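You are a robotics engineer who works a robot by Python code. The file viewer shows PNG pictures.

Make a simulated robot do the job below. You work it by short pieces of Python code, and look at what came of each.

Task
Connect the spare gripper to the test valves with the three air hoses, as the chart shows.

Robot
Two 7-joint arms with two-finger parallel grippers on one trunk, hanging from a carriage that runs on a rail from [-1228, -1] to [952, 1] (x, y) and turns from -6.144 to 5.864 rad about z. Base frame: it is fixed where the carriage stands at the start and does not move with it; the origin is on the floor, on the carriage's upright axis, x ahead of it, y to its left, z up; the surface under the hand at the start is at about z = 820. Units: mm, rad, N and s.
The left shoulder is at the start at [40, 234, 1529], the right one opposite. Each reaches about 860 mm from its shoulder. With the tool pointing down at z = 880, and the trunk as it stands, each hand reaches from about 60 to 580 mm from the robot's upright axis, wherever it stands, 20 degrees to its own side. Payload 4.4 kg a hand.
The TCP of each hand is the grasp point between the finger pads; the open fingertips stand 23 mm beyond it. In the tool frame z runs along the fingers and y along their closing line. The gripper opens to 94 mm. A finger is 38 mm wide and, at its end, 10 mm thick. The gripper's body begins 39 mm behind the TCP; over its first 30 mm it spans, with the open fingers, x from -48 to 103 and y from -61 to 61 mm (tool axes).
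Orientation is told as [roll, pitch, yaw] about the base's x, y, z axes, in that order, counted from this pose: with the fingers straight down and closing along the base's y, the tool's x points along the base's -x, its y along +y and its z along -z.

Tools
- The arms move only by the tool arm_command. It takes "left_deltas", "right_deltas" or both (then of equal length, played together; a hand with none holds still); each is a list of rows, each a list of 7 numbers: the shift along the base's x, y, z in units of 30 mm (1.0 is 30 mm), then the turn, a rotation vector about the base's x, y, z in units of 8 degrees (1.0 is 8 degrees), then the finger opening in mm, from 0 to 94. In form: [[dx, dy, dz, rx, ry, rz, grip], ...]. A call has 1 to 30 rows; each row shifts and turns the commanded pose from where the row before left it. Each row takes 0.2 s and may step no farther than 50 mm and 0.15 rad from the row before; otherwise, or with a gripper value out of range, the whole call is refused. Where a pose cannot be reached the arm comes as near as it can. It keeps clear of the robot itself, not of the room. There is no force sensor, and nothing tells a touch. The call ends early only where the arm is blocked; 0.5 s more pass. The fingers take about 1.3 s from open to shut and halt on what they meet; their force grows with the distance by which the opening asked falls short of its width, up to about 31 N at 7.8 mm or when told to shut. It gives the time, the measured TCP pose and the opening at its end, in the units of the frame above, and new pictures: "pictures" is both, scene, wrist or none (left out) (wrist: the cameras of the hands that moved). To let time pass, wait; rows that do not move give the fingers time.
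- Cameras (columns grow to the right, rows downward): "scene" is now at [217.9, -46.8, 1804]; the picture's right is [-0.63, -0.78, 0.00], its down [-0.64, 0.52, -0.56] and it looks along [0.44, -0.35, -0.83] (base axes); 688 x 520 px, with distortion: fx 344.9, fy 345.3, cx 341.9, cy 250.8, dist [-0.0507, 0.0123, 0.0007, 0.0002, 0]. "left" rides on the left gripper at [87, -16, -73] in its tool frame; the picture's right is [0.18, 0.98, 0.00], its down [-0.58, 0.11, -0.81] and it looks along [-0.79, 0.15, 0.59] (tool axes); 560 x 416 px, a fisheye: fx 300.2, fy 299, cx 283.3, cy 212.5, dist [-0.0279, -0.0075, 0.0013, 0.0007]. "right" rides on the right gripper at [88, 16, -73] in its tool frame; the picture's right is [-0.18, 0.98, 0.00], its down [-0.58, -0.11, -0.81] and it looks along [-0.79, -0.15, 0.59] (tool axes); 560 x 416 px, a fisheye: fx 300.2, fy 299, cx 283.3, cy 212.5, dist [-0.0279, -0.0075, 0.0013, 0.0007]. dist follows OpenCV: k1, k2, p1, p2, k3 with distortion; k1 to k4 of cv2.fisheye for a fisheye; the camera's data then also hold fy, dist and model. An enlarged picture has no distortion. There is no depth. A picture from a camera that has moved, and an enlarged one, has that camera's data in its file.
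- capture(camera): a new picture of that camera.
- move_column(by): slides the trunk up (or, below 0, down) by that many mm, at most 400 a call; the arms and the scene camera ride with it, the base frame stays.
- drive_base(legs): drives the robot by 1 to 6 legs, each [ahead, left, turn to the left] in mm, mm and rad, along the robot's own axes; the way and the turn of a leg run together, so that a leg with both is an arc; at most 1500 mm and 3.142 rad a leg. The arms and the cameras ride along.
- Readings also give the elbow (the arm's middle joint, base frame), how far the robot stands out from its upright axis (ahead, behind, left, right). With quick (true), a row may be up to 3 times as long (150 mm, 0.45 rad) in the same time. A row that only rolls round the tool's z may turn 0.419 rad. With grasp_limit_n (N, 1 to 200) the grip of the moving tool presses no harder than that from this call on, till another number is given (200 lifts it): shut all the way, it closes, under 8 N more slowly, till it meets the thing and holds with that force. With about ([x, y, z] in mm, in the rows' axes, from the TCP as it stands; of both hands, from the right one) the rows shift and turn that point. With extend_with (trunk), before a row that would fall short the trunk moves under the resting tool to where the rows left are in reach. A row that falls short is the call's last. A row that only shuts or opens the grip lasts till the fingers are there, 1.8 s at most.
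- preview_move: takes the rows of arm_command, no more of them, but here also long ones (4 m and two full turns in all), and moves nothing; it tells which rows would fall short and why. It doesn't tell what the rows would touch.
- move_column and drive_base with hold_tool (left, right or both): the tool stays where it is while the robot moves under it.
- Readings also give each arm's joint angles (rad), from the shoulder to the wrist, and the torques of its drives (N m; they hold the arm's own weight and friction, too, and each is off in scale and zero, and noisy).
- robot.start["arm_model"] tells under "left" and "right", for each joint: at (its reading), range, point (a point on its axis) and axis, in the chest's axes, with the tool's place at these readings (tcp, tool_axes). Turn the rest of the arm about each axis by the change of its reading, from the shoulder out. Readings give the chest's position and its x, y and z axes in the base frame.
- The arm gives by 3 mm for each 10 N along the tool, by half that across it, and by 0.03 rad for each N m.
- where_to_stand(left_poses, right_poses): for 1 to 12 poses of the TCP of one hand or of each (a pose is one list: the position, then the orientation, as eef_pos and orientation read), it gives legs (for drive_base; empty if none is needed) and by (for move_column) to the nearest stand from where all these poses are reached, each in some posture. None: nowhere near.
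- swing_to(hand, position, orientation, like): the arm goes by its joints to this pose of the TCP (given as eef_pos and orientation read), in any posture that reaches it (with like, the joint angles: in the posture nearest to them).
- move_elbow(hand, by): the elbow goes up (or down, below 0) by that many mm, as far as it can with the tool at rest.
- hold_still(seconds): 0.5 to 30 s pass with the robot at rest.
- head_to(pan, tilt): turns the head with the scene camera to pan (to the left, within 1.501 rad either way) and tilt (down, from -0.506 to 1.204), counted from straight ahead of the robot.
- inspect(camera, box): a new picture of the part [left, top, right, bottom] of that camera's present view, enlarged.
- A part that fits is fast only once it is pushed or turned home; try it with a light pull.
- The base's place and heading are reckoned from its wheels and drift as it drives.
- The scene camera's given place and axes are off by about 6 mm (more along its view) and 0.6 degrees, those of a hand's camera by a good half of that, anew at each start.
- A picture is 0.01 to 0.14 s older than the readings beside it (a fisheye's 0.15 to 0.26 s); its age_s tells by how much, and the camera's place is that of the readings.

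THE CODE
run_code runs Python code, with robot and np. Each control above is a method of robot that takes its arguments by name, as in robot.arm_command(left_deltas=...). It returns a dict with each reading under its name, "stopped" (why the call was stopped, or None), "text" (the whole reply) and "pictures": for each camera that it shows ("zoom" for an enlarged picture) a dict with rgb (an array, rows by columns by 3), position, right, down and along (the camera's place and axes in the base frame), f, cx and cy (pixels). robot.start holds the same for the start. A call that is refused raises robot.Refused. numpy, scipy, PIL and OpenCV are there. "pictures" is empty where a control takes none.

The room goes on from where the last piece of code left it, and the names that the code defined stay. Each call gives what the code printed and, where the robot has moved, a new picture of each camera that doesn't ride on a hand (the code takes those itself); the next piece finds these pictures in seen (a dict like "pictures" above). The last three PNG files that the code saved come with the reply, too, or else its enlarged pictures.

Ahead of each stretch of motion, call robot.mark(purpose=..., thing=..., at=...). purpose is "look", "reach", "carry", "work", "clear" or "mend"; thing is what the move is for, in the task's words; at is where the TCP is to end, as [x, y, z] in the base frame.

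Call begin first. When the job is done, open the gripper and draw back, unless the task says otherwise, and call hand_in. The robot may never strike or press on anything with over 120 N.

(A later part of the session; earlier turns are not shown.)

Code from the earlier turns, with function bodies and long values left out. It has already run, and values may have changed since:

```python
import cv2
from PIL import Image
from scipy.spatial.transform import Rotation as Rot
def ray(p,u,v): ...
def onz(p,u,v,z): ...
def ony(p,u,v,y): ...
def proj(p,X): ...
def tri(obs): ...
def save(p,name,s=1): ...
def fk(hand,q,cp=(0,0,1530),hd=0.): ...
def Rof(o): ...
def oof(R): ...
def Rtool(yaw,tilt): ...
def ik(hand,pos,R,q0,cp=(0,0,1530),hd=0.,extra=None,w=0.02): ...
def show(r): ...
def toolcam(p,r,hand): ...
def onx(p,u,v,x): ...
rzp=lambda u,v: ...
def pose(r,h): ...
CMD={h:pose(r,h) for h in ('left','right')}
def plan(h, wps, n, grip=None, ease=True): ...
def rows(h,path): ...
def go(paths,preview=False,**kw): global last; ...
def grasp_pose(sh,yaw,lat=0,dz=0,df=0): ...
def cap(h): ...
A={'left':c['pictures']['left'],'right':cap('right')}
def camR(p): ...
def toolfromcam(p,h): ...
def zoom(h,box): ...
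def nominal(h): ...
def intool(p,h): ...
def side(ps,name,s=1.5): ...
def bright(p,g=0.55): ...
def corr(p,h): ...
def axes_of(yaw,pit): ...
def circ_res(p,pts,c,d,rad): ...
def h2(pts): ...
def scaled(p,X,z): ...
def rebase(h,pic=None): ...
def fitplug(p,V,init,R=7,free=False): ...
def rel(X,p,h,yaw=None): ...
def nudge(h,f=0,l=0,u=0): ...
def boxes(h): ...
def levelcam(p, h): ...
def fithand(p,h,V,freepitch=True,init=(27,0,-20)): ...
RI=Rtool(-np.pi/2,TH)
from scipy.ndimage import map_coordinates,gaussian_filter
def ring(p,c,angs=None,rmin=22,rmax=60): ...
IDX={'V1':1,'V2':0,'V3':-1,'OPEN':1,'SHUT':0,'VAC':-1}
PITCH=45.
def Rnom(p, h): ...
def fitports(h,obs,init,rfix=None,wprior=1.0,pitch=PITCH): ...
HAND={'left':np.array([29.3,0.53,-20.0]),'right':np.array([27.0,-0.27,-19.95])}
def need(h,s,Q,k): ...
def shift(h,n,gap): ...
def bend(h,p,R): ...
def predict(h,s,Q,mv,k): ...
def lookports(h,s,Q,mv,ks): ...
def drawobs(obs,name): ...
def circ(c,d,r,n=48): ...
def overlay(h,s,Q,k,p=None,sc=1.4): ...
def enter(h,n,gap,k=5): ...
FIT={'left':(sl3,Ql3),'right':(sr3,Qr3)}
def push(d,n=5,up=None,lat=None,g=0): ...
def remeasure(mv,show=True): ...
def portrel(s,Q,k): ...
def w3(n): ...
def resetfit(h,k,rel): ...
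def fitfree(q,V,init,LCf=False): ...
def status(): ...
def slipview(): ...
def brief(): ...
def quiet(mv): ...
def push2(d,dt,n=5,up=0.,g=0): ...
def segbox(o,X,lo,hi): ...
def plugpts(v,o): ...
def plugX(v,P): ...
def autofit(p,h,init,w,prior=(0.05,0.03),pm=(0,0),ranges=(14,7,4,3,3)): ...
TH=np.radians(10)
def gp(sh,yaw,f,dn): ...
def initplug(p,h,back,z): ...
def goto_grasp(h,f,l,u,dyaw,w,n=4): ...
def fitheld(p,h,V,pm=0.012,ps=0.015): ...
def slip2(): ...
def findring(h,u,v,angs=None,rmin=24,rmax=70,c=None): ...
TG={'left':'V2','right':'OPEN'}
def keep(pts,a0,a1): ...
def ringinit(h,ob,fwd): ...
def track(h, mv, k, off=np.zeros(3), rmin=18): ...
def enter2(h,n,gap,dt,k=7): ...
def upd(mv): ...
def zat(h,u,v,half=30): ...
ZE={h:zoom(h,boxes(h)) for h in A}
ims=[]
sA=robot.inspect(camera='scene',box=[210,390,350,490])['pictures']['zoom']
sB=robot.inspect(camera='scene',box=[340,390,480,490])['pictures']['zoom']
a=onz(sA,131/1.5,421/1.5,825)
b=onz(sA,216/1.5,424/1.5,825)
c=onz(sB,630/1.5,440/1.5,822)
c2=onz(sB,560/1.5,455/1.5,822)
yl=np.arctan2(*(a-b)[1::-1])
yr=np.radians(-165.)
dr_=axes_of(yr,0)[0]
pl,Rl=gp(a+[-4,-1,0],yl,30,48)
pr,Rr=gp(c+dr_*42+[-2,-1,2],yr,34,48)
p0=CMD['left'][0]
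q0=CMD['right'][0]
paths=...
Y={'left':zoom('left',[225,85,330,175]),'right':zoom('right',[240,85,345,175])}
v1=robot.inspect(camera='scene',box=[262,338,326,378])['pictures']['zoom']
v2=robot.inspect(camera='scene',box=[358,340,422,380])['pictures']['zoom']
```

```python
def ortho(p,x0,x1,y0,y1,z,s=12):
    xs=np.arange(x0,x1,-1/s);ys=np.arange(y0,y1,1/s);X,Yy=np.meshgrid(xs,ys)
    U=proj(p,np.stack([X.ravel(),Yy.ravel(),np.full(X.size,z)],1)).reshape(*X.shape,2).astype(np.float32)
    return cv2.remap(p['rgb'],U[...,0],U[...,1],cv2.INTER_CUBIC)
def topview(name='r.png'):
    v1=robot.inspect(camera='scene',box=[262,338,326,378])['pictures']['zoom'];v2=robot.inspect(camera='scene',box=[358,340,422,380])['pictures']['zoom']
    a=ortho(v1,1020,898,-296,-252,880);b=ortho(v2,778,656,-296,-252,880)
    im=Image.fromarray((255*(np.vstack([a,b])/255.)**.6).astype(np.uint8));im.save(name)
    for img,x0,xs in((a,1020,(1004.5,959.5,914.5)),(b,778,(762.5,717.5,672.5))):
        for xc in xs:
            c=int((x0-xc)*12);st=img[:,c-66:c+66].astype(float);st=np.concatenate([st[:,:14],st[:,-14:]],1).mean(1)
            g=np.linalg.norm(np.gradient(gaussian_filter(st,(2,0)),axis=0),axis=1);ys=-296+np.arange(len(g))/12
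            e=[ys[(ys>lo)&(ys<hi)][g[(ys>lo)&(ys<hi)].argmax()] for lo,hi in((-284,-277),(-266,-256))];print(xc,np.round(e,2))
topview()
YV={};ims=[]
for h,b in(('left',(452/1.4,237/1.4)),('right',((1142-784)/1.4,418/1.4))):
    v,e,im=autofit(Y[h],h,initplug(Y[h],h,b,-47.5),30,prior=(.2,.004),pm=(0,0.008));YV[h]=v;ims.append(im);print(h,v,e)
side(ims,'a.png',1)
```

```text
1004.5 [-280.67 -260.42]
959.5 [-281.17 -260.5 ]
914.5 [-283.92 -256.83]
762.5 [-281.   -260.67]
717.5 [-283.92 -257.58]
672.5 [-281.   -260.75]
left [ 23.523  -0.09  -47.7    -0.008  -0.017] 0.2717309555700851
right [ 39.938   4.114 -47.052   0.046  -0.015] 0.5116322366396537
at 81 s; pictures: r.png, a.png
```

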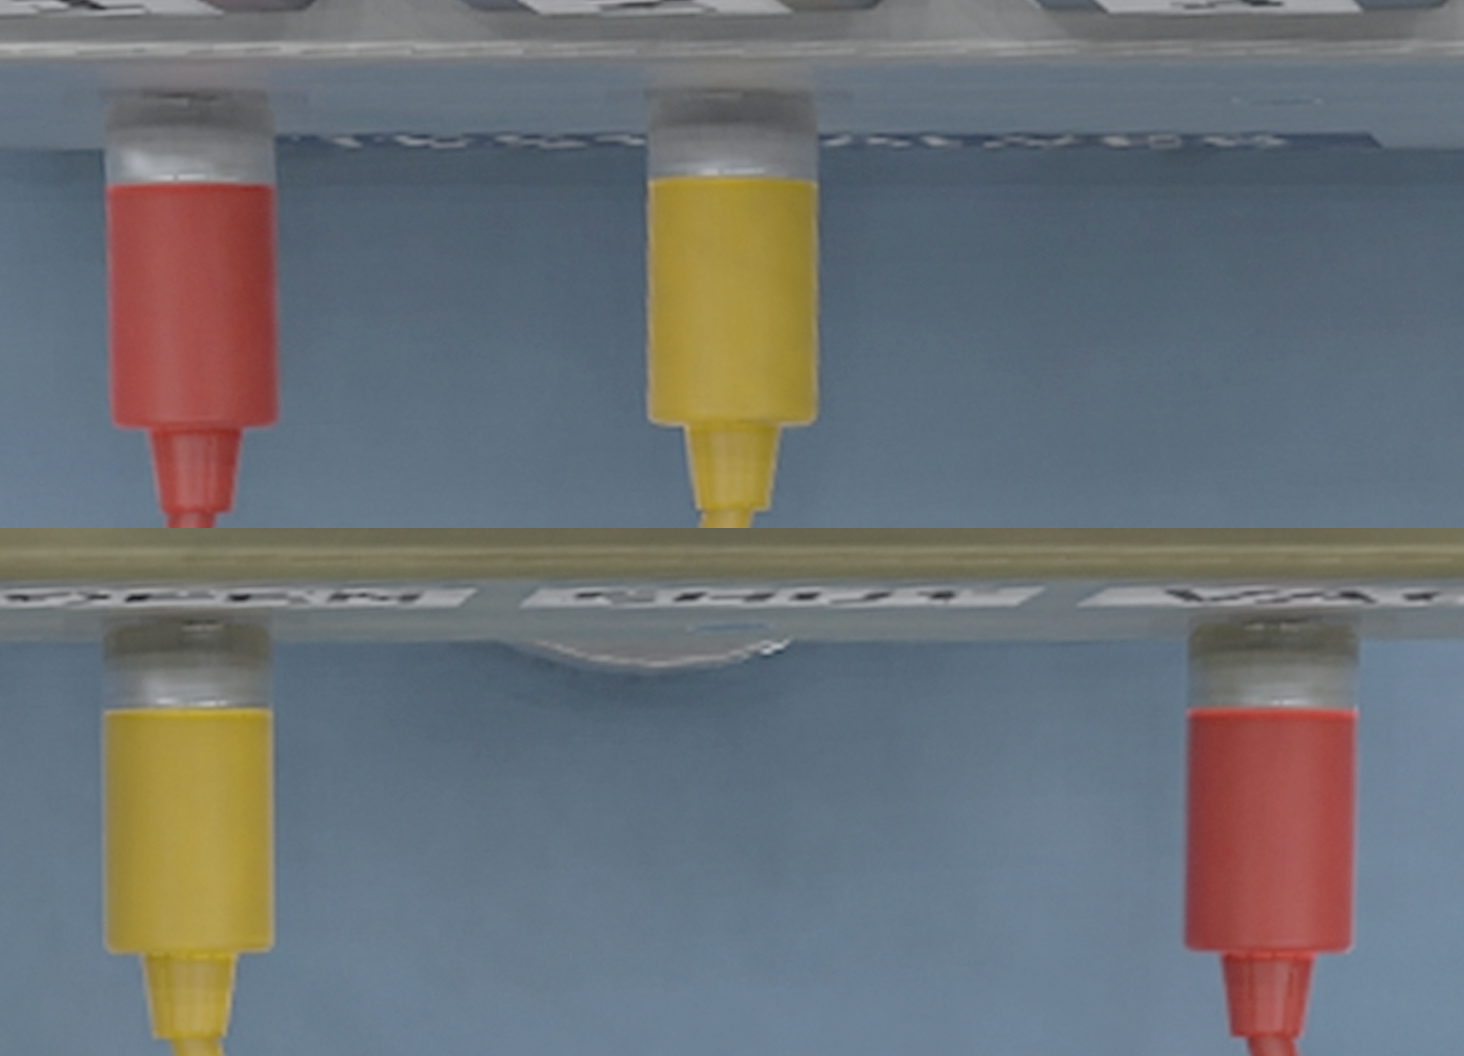

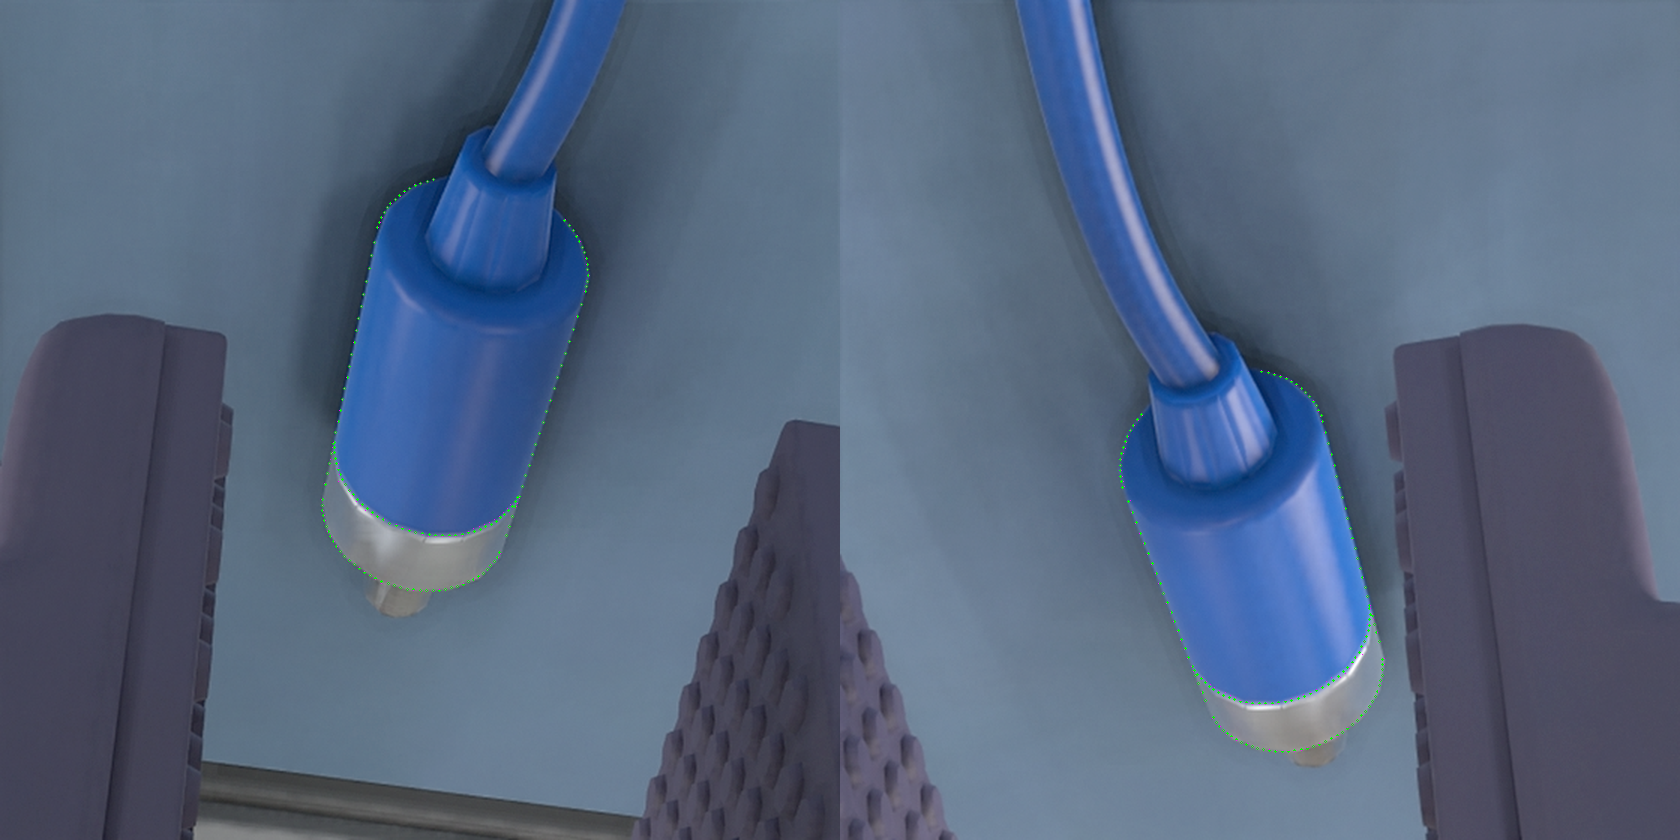

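```python
paths={'left':goto_grasp('left',-3.5,0.1,-29.3,-0.008,24),'right':goto_grasp('right',9.8,2.7,-27.0,0.046,24)}
robot.mark(purpose='reach',thing='blue hose plugs',at=list(map(float,paths['left'][-1][0])))
x=go(paths)
ZC={h:zoom(h,boxes(h)) for h in A}
for h in ZC: bright(ZC[h],.7).resize((1120,1120),Image.LANCZOS).save(h[0]+'.png')
```

```text
stopped None t 83.2
left [1080.   -65.4  845.5] [-0.002, -0.169, 0.0] w 12.9 err [ 0.578 -1.842  1.8  ] [-0.002  0.006 -0.002] elbow [1101.9, 177.0, 1218.8] tq [-4.72, 2.66, -1.87, 5.81, -0.11, -0.1, -0.01]
right [600.6 -86.  845.9] [-0.001, -0.172, -2.843] w 12.2 err [ 0.534 -1.46   0.9  ] [ 0.002 -0.002 -0.009] elbow [539.4, 155.3, 1217.5] tq [-7.74, 0.47, -0.88, 3.18, -0.06, -0.35, -0.15]
at 83 s; pictures: scene, l.png, r.png
```

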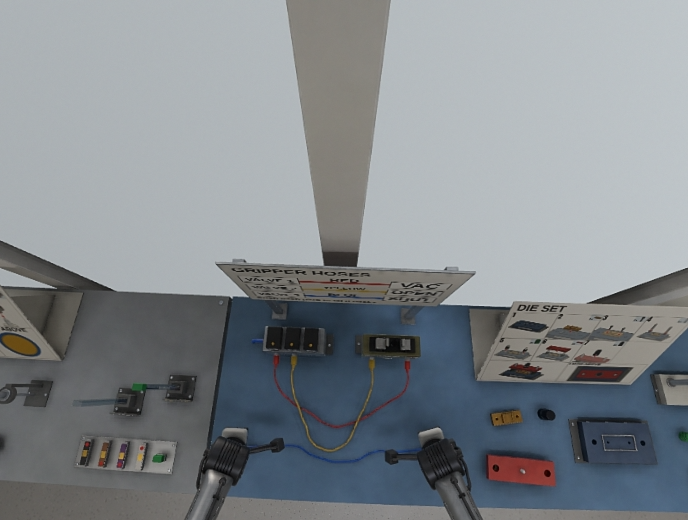

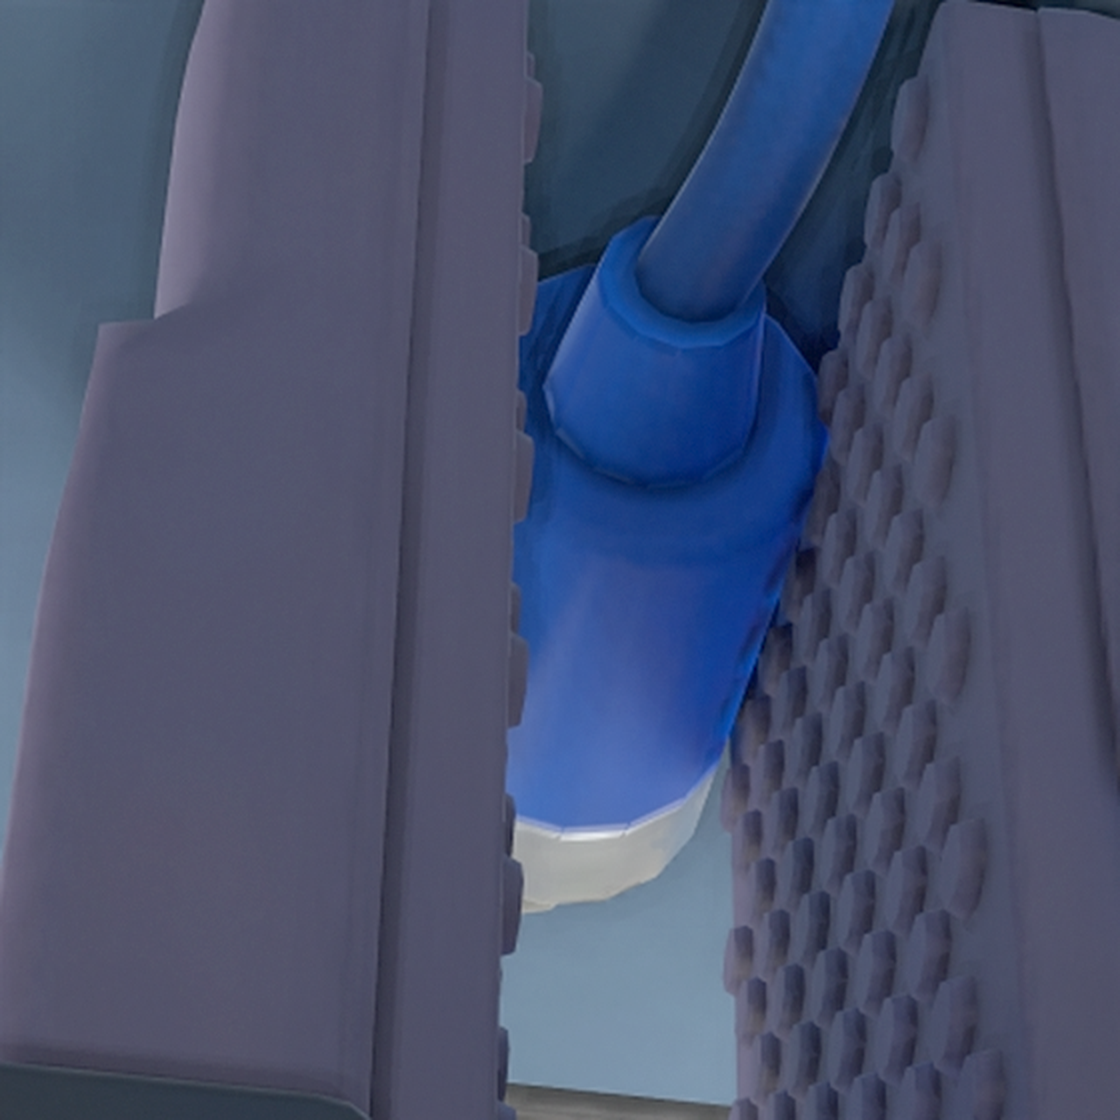

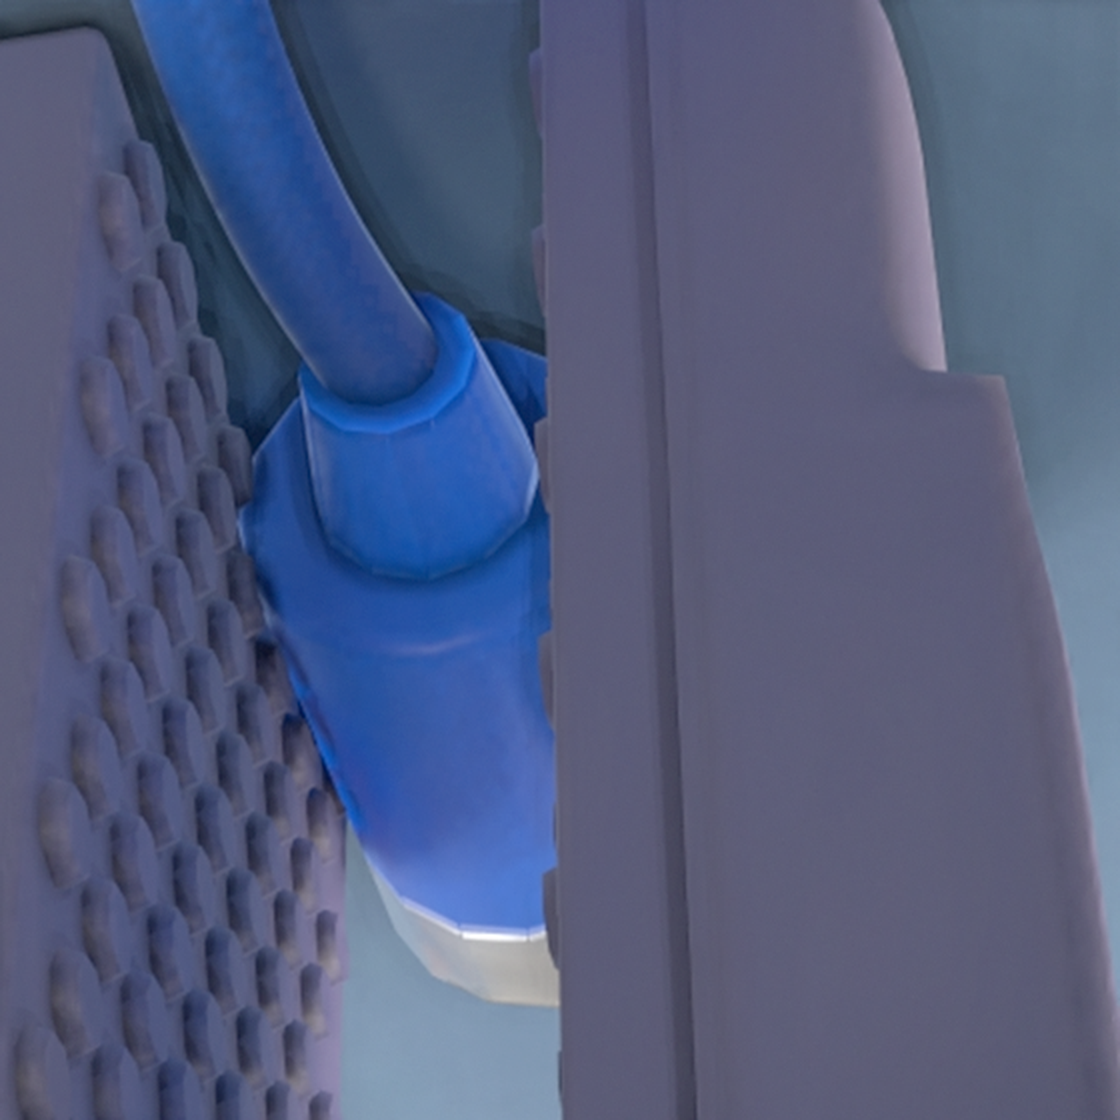

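```python
VC2={'left':dict(back=h2([(535,285),(594,264),(780,322),(816,371),(830,433)]),col=h2([(560,828),(627,824),(683,799)]),sh=h2([(603,901),(656,877),(690,838)])),
 'right':dict(back=h2([(239,518),(254,455),(299,397),(495,339)]),col=h2([(401,898),(460,925),(527,930)]),sh=h2([(434,973),(489,1000),(552,1006)]))}
for h in A:
    s=fitheld(ZC[h],h,VC2[h]);print(h,s.x,np.abs(s.fun).max());HAND[h]=s.x[:3].copy()
ZH=dict(ZC)
p0=CMD['left'][0];q0=CMD['right'][0]
pl=np.array([907.3-10,-288.3+HAND['left'][0]+10+17,900.]);pr=np.array([713.4+9.5,-290+HAND['right'][0]+10+17,900.5]);print(pl,pr)
paths={'left':plan('left',[(.2,p0+[-10,-4,38],Rtool(-.12,TH)),(.6,np.array([955,-150,925]),Rtool(-.95,TH)),(.84,np.array([903,-205,916]),Rtool(-1.43,TH)),(1,pl,RI)],21,0),
 'right':plan('right',[(.2,q0+[8,-4,36],Rtool(-2.74,TH)),(.6,np.array([680,-155,922]),Rtool(-2.08,TH)),(.84,np.array([719,-205,914]),Rtool(-1.68,TH)),(1,pr,RI)],21,0)}
go(paths,preview=True)
robot.mark(purpose='carry',thing='blue hose to valve 3 and SHUT',at=list(map(float,pl)))
x=go(paths)
D={h:cap(h) for h in A};side([bright(D['left'],.7),bright(D['right'],.7)],'a.png',1.4);slip2()
```

```text
left [ 29.722   0.65  -20.397   0.001   0.022] 1.2021936243844233
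right [ 30.769  -0.301 -20.038  -0.      0.011] 0.9400421351498208
[ 897.3   -231.578  900.   ] [ 722.9   -232.231  900.5  ]
left_deltas max step 26.85622737617406 0.12345589029262513
right_deltas max step 18.790400476896338 0.09816974408811173
every row is in reach
stopped None t 87.9
left [ 896.7 -233.4  903.4] [0.003, -0.173, -1.569] w 12.9 err [-0.6   -1.822  3.4  ] [ 0.002 -0.003  0.002] elbow [1122.2, 9.4, 1157.7] tq [3.38, -0.37, -1.54, 8.1, -0.1, 0.0, 0.04]
right [ 723.3 -232.1  900.3] [-0.007, -0.178, -1.578] w 12.2 err [ 0.4    0.131 -0.2  ] [-0.003  0.007 -0.008] elbow [502.9, 12.2, 1171.0] tq [1.55, 0.07, -0.17, 7.32, -0.03, 0.13, -0.1]
at 88 s; pictures: scene, a.png, b.png
```

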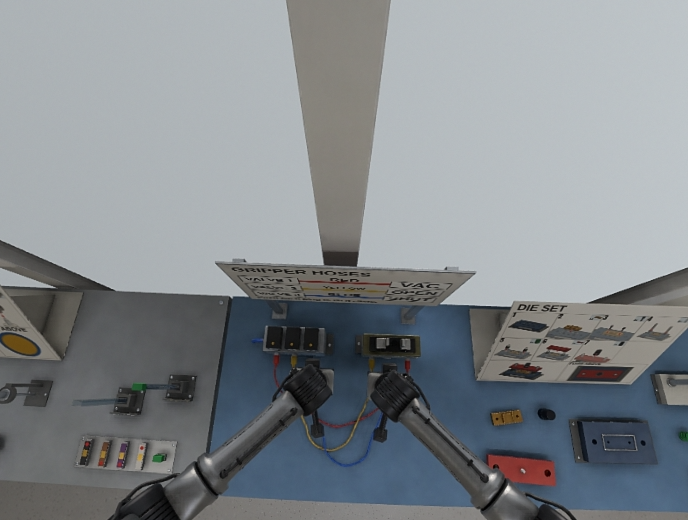

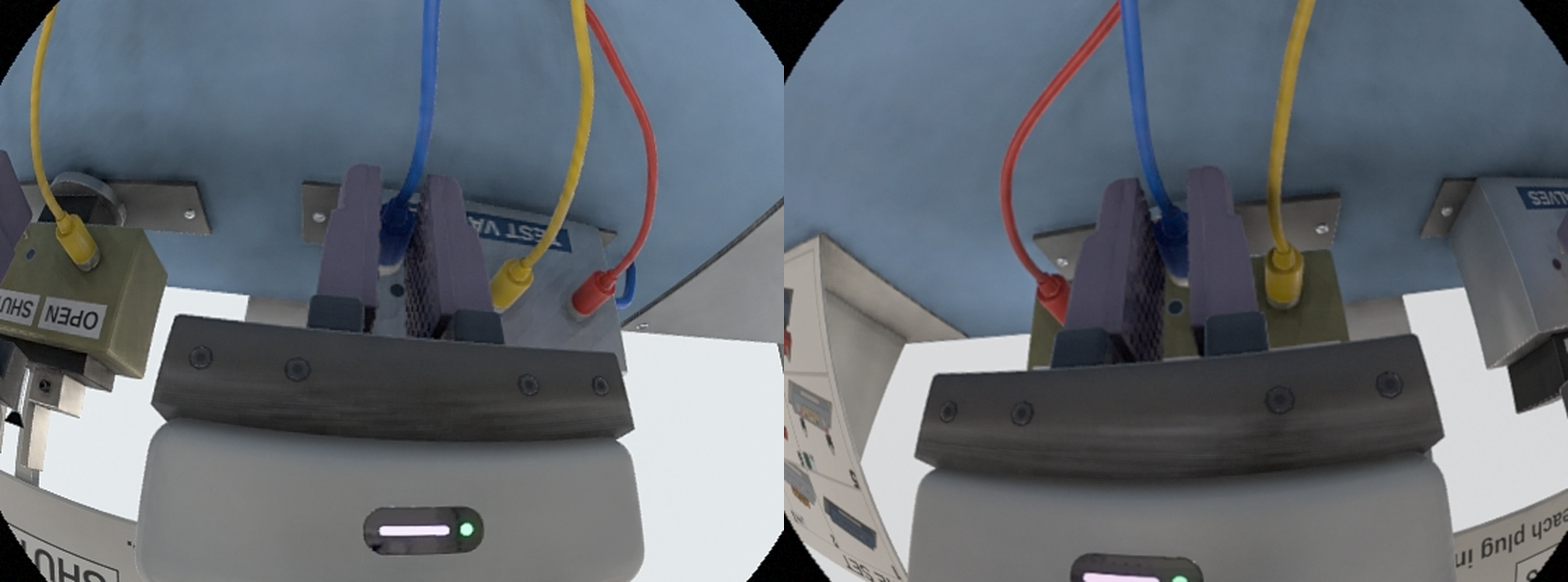

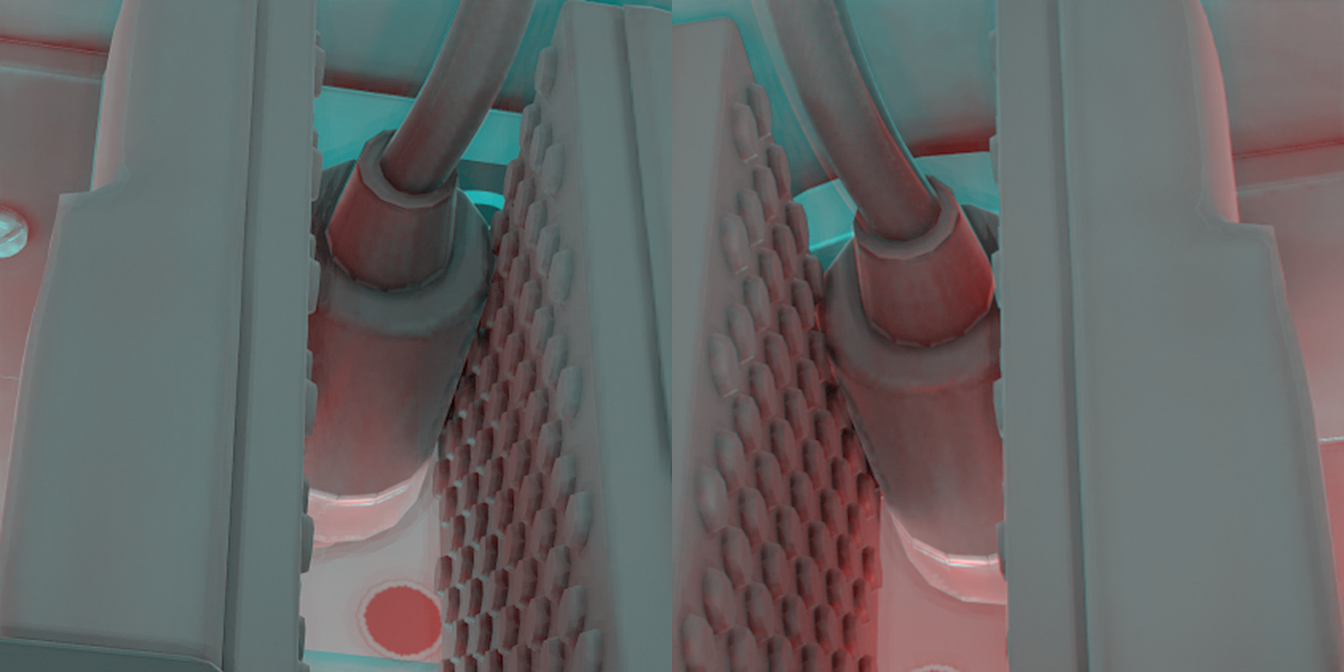

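```python
TG={'left':'V3','right':'SHUT'}
pL,ptsL=findring('left',397/1.4,290/1.4,rmax=50);pR,ptsR=findring('right',(1175-784)/1.4,308/1.4,rmax=50)
ol=[('V3',pL,keep(ptsL,30,330))];orr=[('SHUT',pR,ptsR)]
drawobs(ol+orr,'l.png')
FIT['left']=fitports('left',ol,ringinit('left',ol[0],56),rfix=3.279);FIT['right']=fitports('right',orr,ringinit('right',orr[0],58),rfix=3.279)
for h in A: print(h,FIT[h][0].x,FIT[h][0].cost,need(h,*FIT[h],TG[h]))
LM={'left':np.array([-1.5,90,-.3]),'right':np.array([-1.5,45,-.3])};LMA={'left':(0,.03),'right':(0,.03)}
def landmark(h,c,first=False):
    u,v=proj(levelcam(cap(h),h),c-[13,0,0])[0];p=zat(h,u,v,38)
    v,e,im=autofit(p,h,[*c,*LMA[h]],x[h+'_gripper_width'],prior=(.03,.03) if first else (.003,.006),pm=LMA[h],ranges=(24,14,7,4,3,3))
    if first: LMA[h]=(v[3],v[4])
    return v,e,im
ims=[]
for h in A:
    S_,Q=FIT[h];t=S_.x[:3]+Q[:,1]*PITCH*IDX[TG[h]]
    v,e,im=landmark(h,t+Q@LM[h],True);LM[h]=Q.T@(v[:3]-t);print(h,LM[h],v[3:],e);ims.append(im)
side(ims,'a.png',.8)
```

```text
left [ 55.049  55.982 -21.326  -0.     -0.001   0.      3.   ] 3.02347720059607 [25.292 10.348 -0.879]
right [ 59.532 -10.934 -19.522   0.     -0.004  -0.001   3.   ] 4.682520392850565 [ 28.692 -10.819   0.609]
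left [-0.189 90.954 -1.317] [0.021 0.039] 0.5041663661300557
right [-1.713 45.057 -0.116] [0.022 0.026] 0.49923327636235615
at 88 s; pictures: l.png, a.png
```

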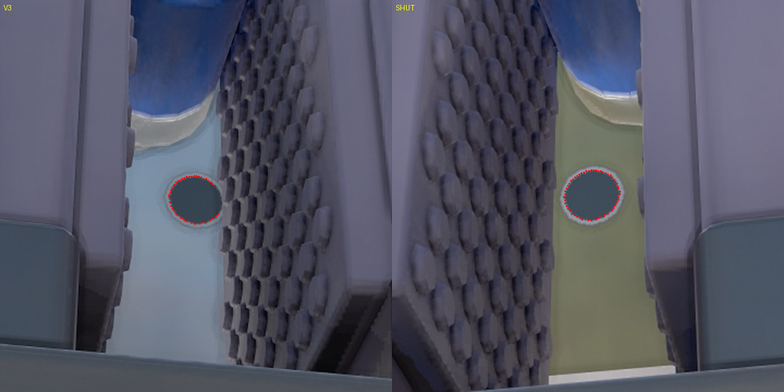

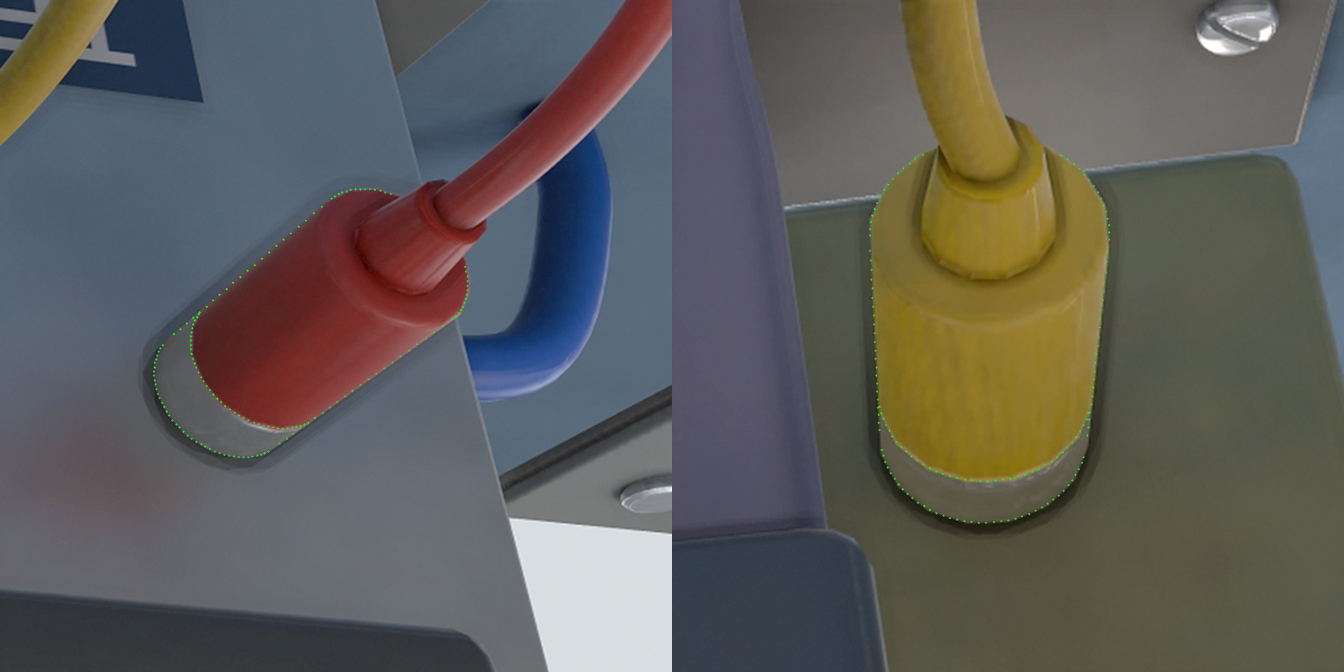

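```python
nl=need('left',*FIT['left'],'V3');nr=need('right',*FIT['right'],'SHUT')
pl,Rl=shift('left',nl+[0,0,.1],13.3);pr,Rr=shift('right',nr+[0,-.5,-.2],13.3)
robot.mark(purpose='carry',thing='blue hose to valve 3 and SHUT',at=list(map(float,pl)))
x=go({'left':plan('left',bend('left',pl,Rl),4,0),'right':plan('right',bend('right',pr,Rr),4,0)})
def upd2(mv):
    ims=[]
    for h,m in mv.items():
        m=np.array(m if not np.isscalar(m) else [m,0,0],float);s,Q=FIT[h]
        t=s.x[:3]+Q[:,1]*PITCH*IDX[TG[h]]-Q@m
        v,e,im=landmark(h,t+Q@LM[h]);ims.append(im)
        Q2=Rnom(cap(h),h)@Rot.from_euler('z',-np.pi/2).as_matrix()
        s.x[:3]=v[:3]-Q2@LM[h]-Q2[:,1]*PITCH*IDX[TG[h]];FIT[h]=(s,Q2);print(h,'need',need(h,s,Q2,TG[h]),round(e,2))
    side(ims,'l.png',.6)
upd2({'left':nl-[13.3,0,0],'right':nr-[13.3,0,0]})
side([overlay(h,*FIT[h],TG[h]) for h in A],'a.png',1)
```

```text
stopped None t 89.1
left [ 905.8 -246.6  900.1] [0.001, -0.171, -1.569] w 12.9 err [-1.848 -3.03   0.879] [ 0.004 -0.001  0.002] elbow [1127.4, 1.8, 1162.0] tq [4.44, -0.62, -1.55, 7.8, -0.07, -0.04, -0.03]
right [ 710.9 -248.3  900.7] [-0.007, -0.178, -1.58] w 12.2 err [-0.681 -0.677 -0.209] [-0.003  0.007 -0.01 ] elbow [495.6, 0.7, 1170.3] tq [1.78, -0.43, -0.36, 6.76, -0.2, 0.28, 0.0]
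left need [13.59  -0.573  1.275] 0.51
right need [12.751  0.974  1.964] 0.51
at 89 s; pictures: scene, l.png, a.png
```

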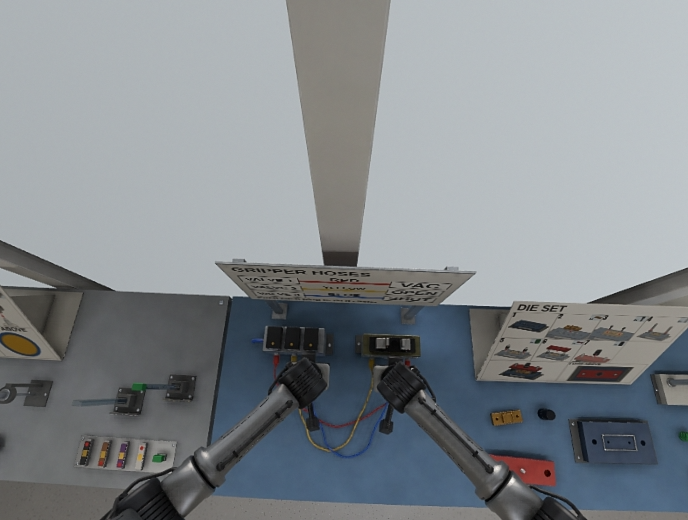

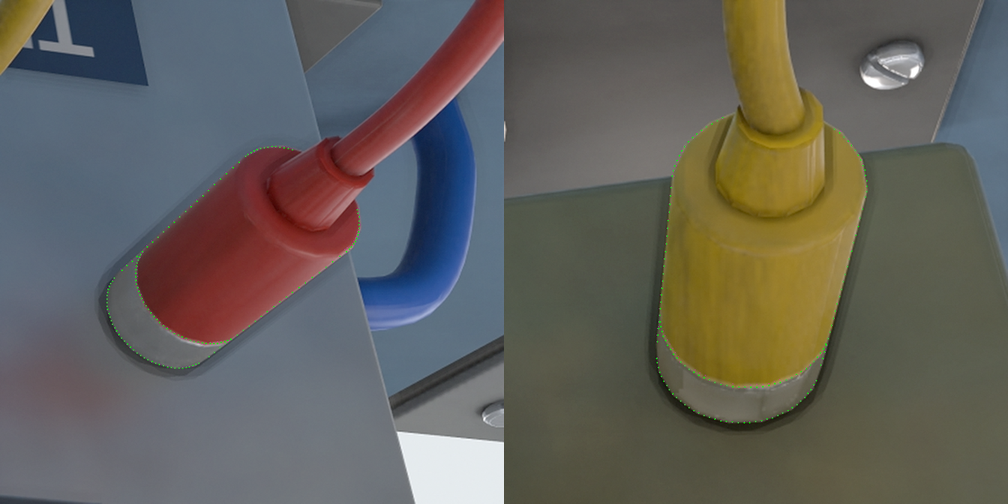

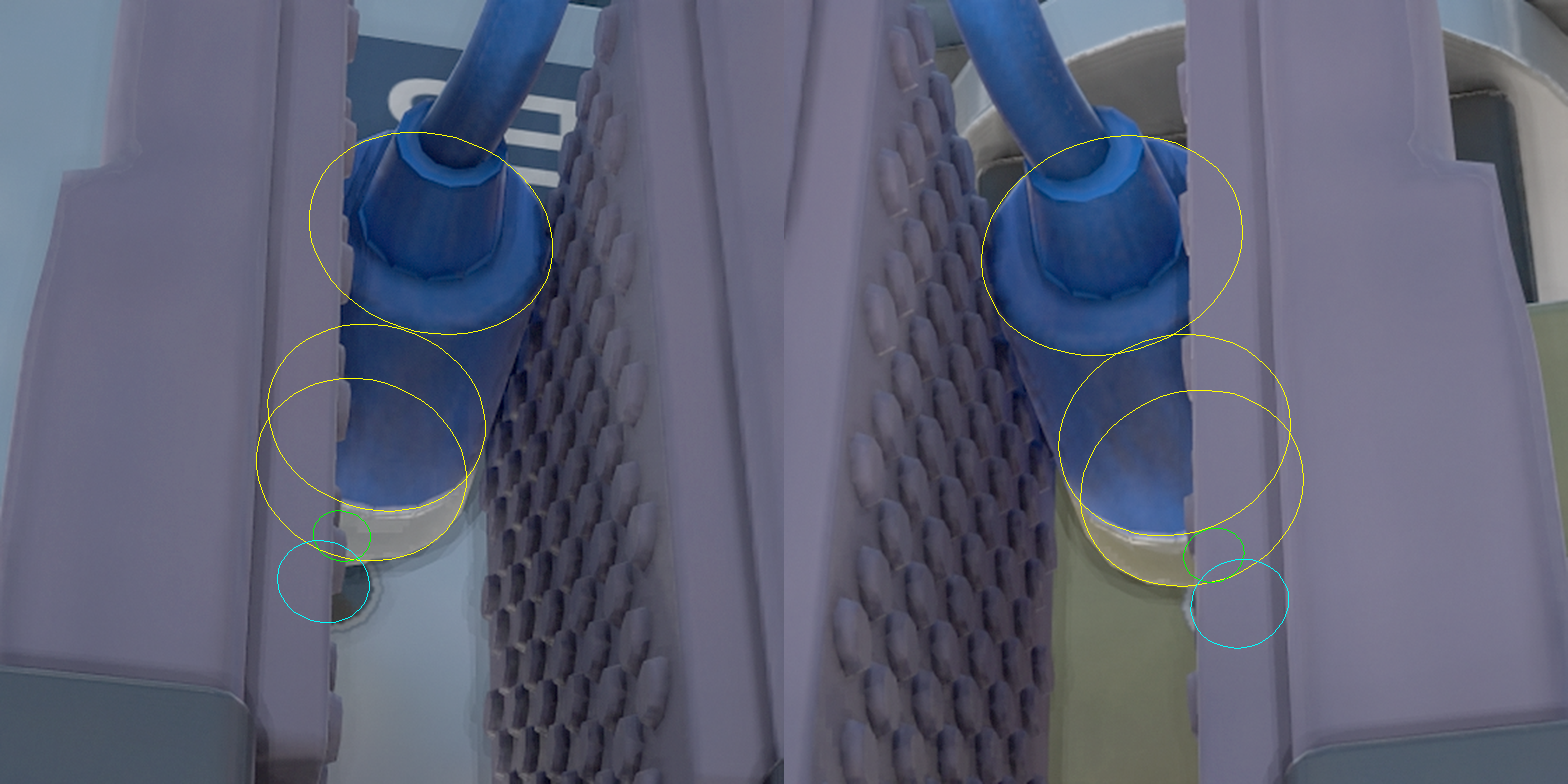

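```python
nl=np.array([13.6,-.3,1.1]);nr=np.array([12.75,1.0,1.8])
base={h:(portrel(*FIT[h],TG[h]),np.array(x[h+'_joint torques']),CMD[h][0].copy()) for h in A}
paths={'left':enter2('left',nl,-1,.007,8),'right':enter2('right',nr,-1,.007,8)}
robot.mark(purpose='work',thing='blue hose plugs into valve 3 and SHUT',at=list(map(float,paths['left'][-1][0])))
x=go(paths)
upd2({'left':nl-[5.8,0,0],'right':nr-[5.8,0,0]});brief();slip2();side([overlay(h,*FIT[h],TG[h]) for h in A],'a.png',1)
```

```text
stopped None t 91.0
left [ 906.9 -255.5  901.3] [0.002, -0.172, -1.57] w 12.9 err [-0.448  2.67   0.979] [ 0.01  -0.002  0.001] elbow [1123.8, -5.9, 1159.9] tq [8.47, -0.31, 0.04, 9.17, -0.78, 0.76, 0.01]
right [ 710.8 -255.8  900.5] [-0.01, -0.17, -1.579] w 12.2 err [-1.781  5.573 -2.209] [ 0.012  0.01  -0.01 ] elbow [495.8, -9.5, 1167.6] tq [8.99, -0.2, 2.56, 8.19, -1.29, 1.33, -0.12]
left need [ 4.883 -0.571  0.621] 0.5
right need [ 4.669 -0.332  0.815] 0.49
   left cmd 14.6 port in hand [ 34.604   0.086 -19.762] F1 6.2 Fw 6.1 pitch -0.172
   right cmd 13.8 port in hand [ 35.434  -0.603 -19.195] F1 11.1 Fw 8.5 pitch -0.17
at 91 s; pictures: scene, l.png, b.png, a.png
```

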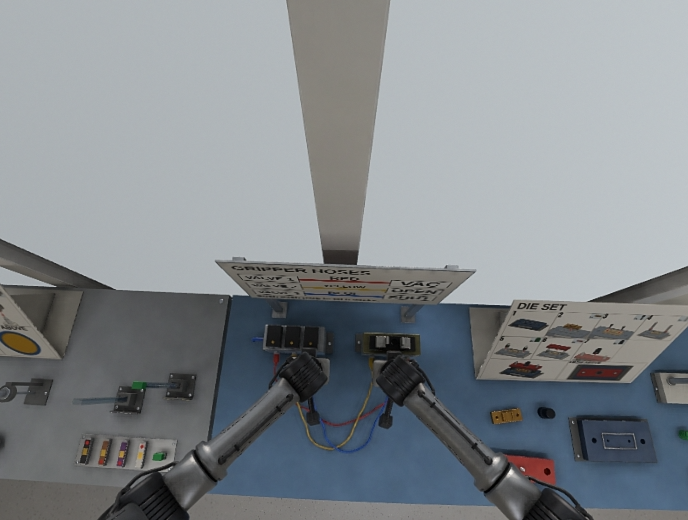

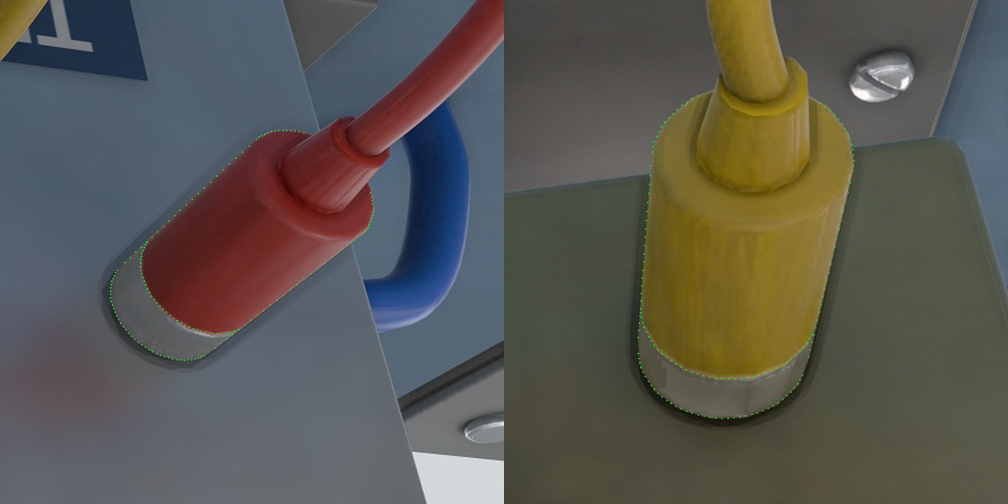

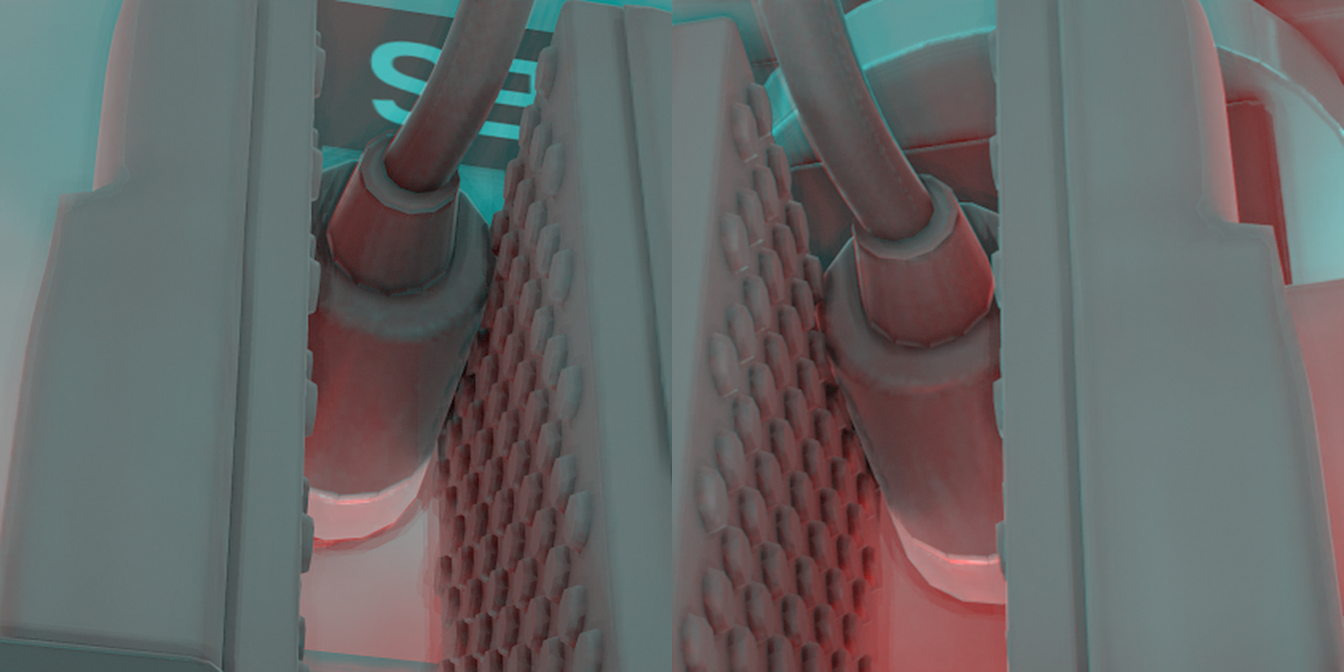

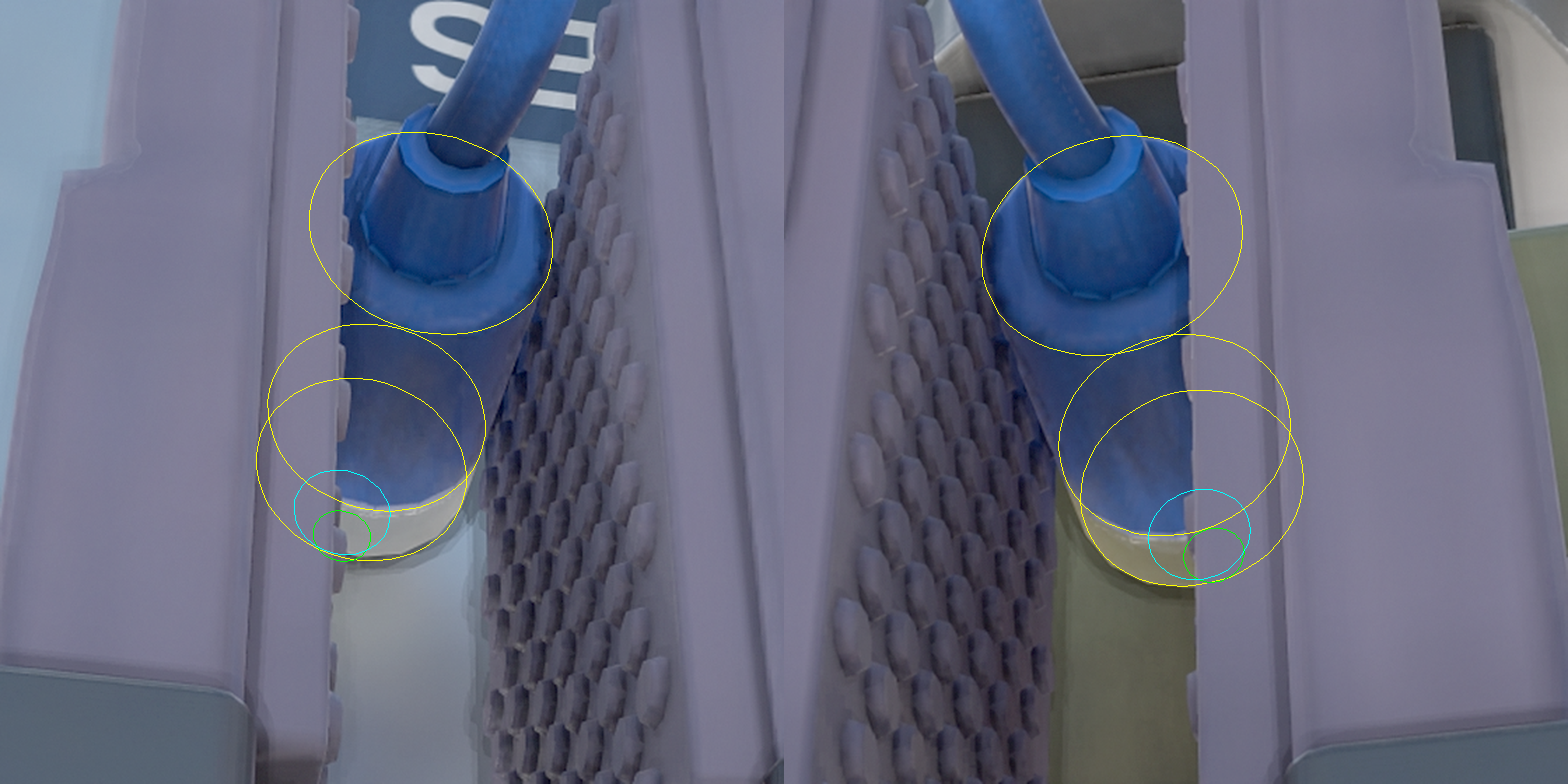

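```python
paths={**push2({'left':16},0.012,n=6,up=.3),**push2({'right':14},0.014,n=6,up=.8)}
for h in paths: paths[h]+=[paths[h][-1]]
x=go(paths);upd2({'left':6,'right':5.3});brief();slip2()
```

```text
stopped None t 92.4
left [ 907.  -261.1  901.9] [-0.004, -0.169, -1.57] w 12.9 err [-0.348 13.07   1.279] [0.025 0.004 0.   ] elbow [1122.3, -14.0, 1157.4] tq [16.71, -1.9, 3.55, 10.38, -2.02, 2.4, -0.07]
right [ 712.7 -260.1  900.2] [-0.014, -0.176, -1.578] w 12.2 err [ 0.119 15.273 -3.309] [ 0.02   0.014 -0.01 ] elbow [499.3, -17.4, 1168.5] tq [14.47, -1.56, 4.31, 8.86, -2.02, 2.64, -0.13]
left need [-1.375 -0.409  0.482] 0.52
right need [-0.443 -0.21   0.858] 0.51
   left cmd 30.6 port in hand [ 28.344   0.238 -19.925] F1 18.9 Fw 17.8 pitch -0.169
   right cmd 27.8 port in hand [ 30.327  -0.523 -19.182] F1 19.5 Fw 17.0 pitch -0.176
at 92 s; pictures: scene, l.png, b.png
```

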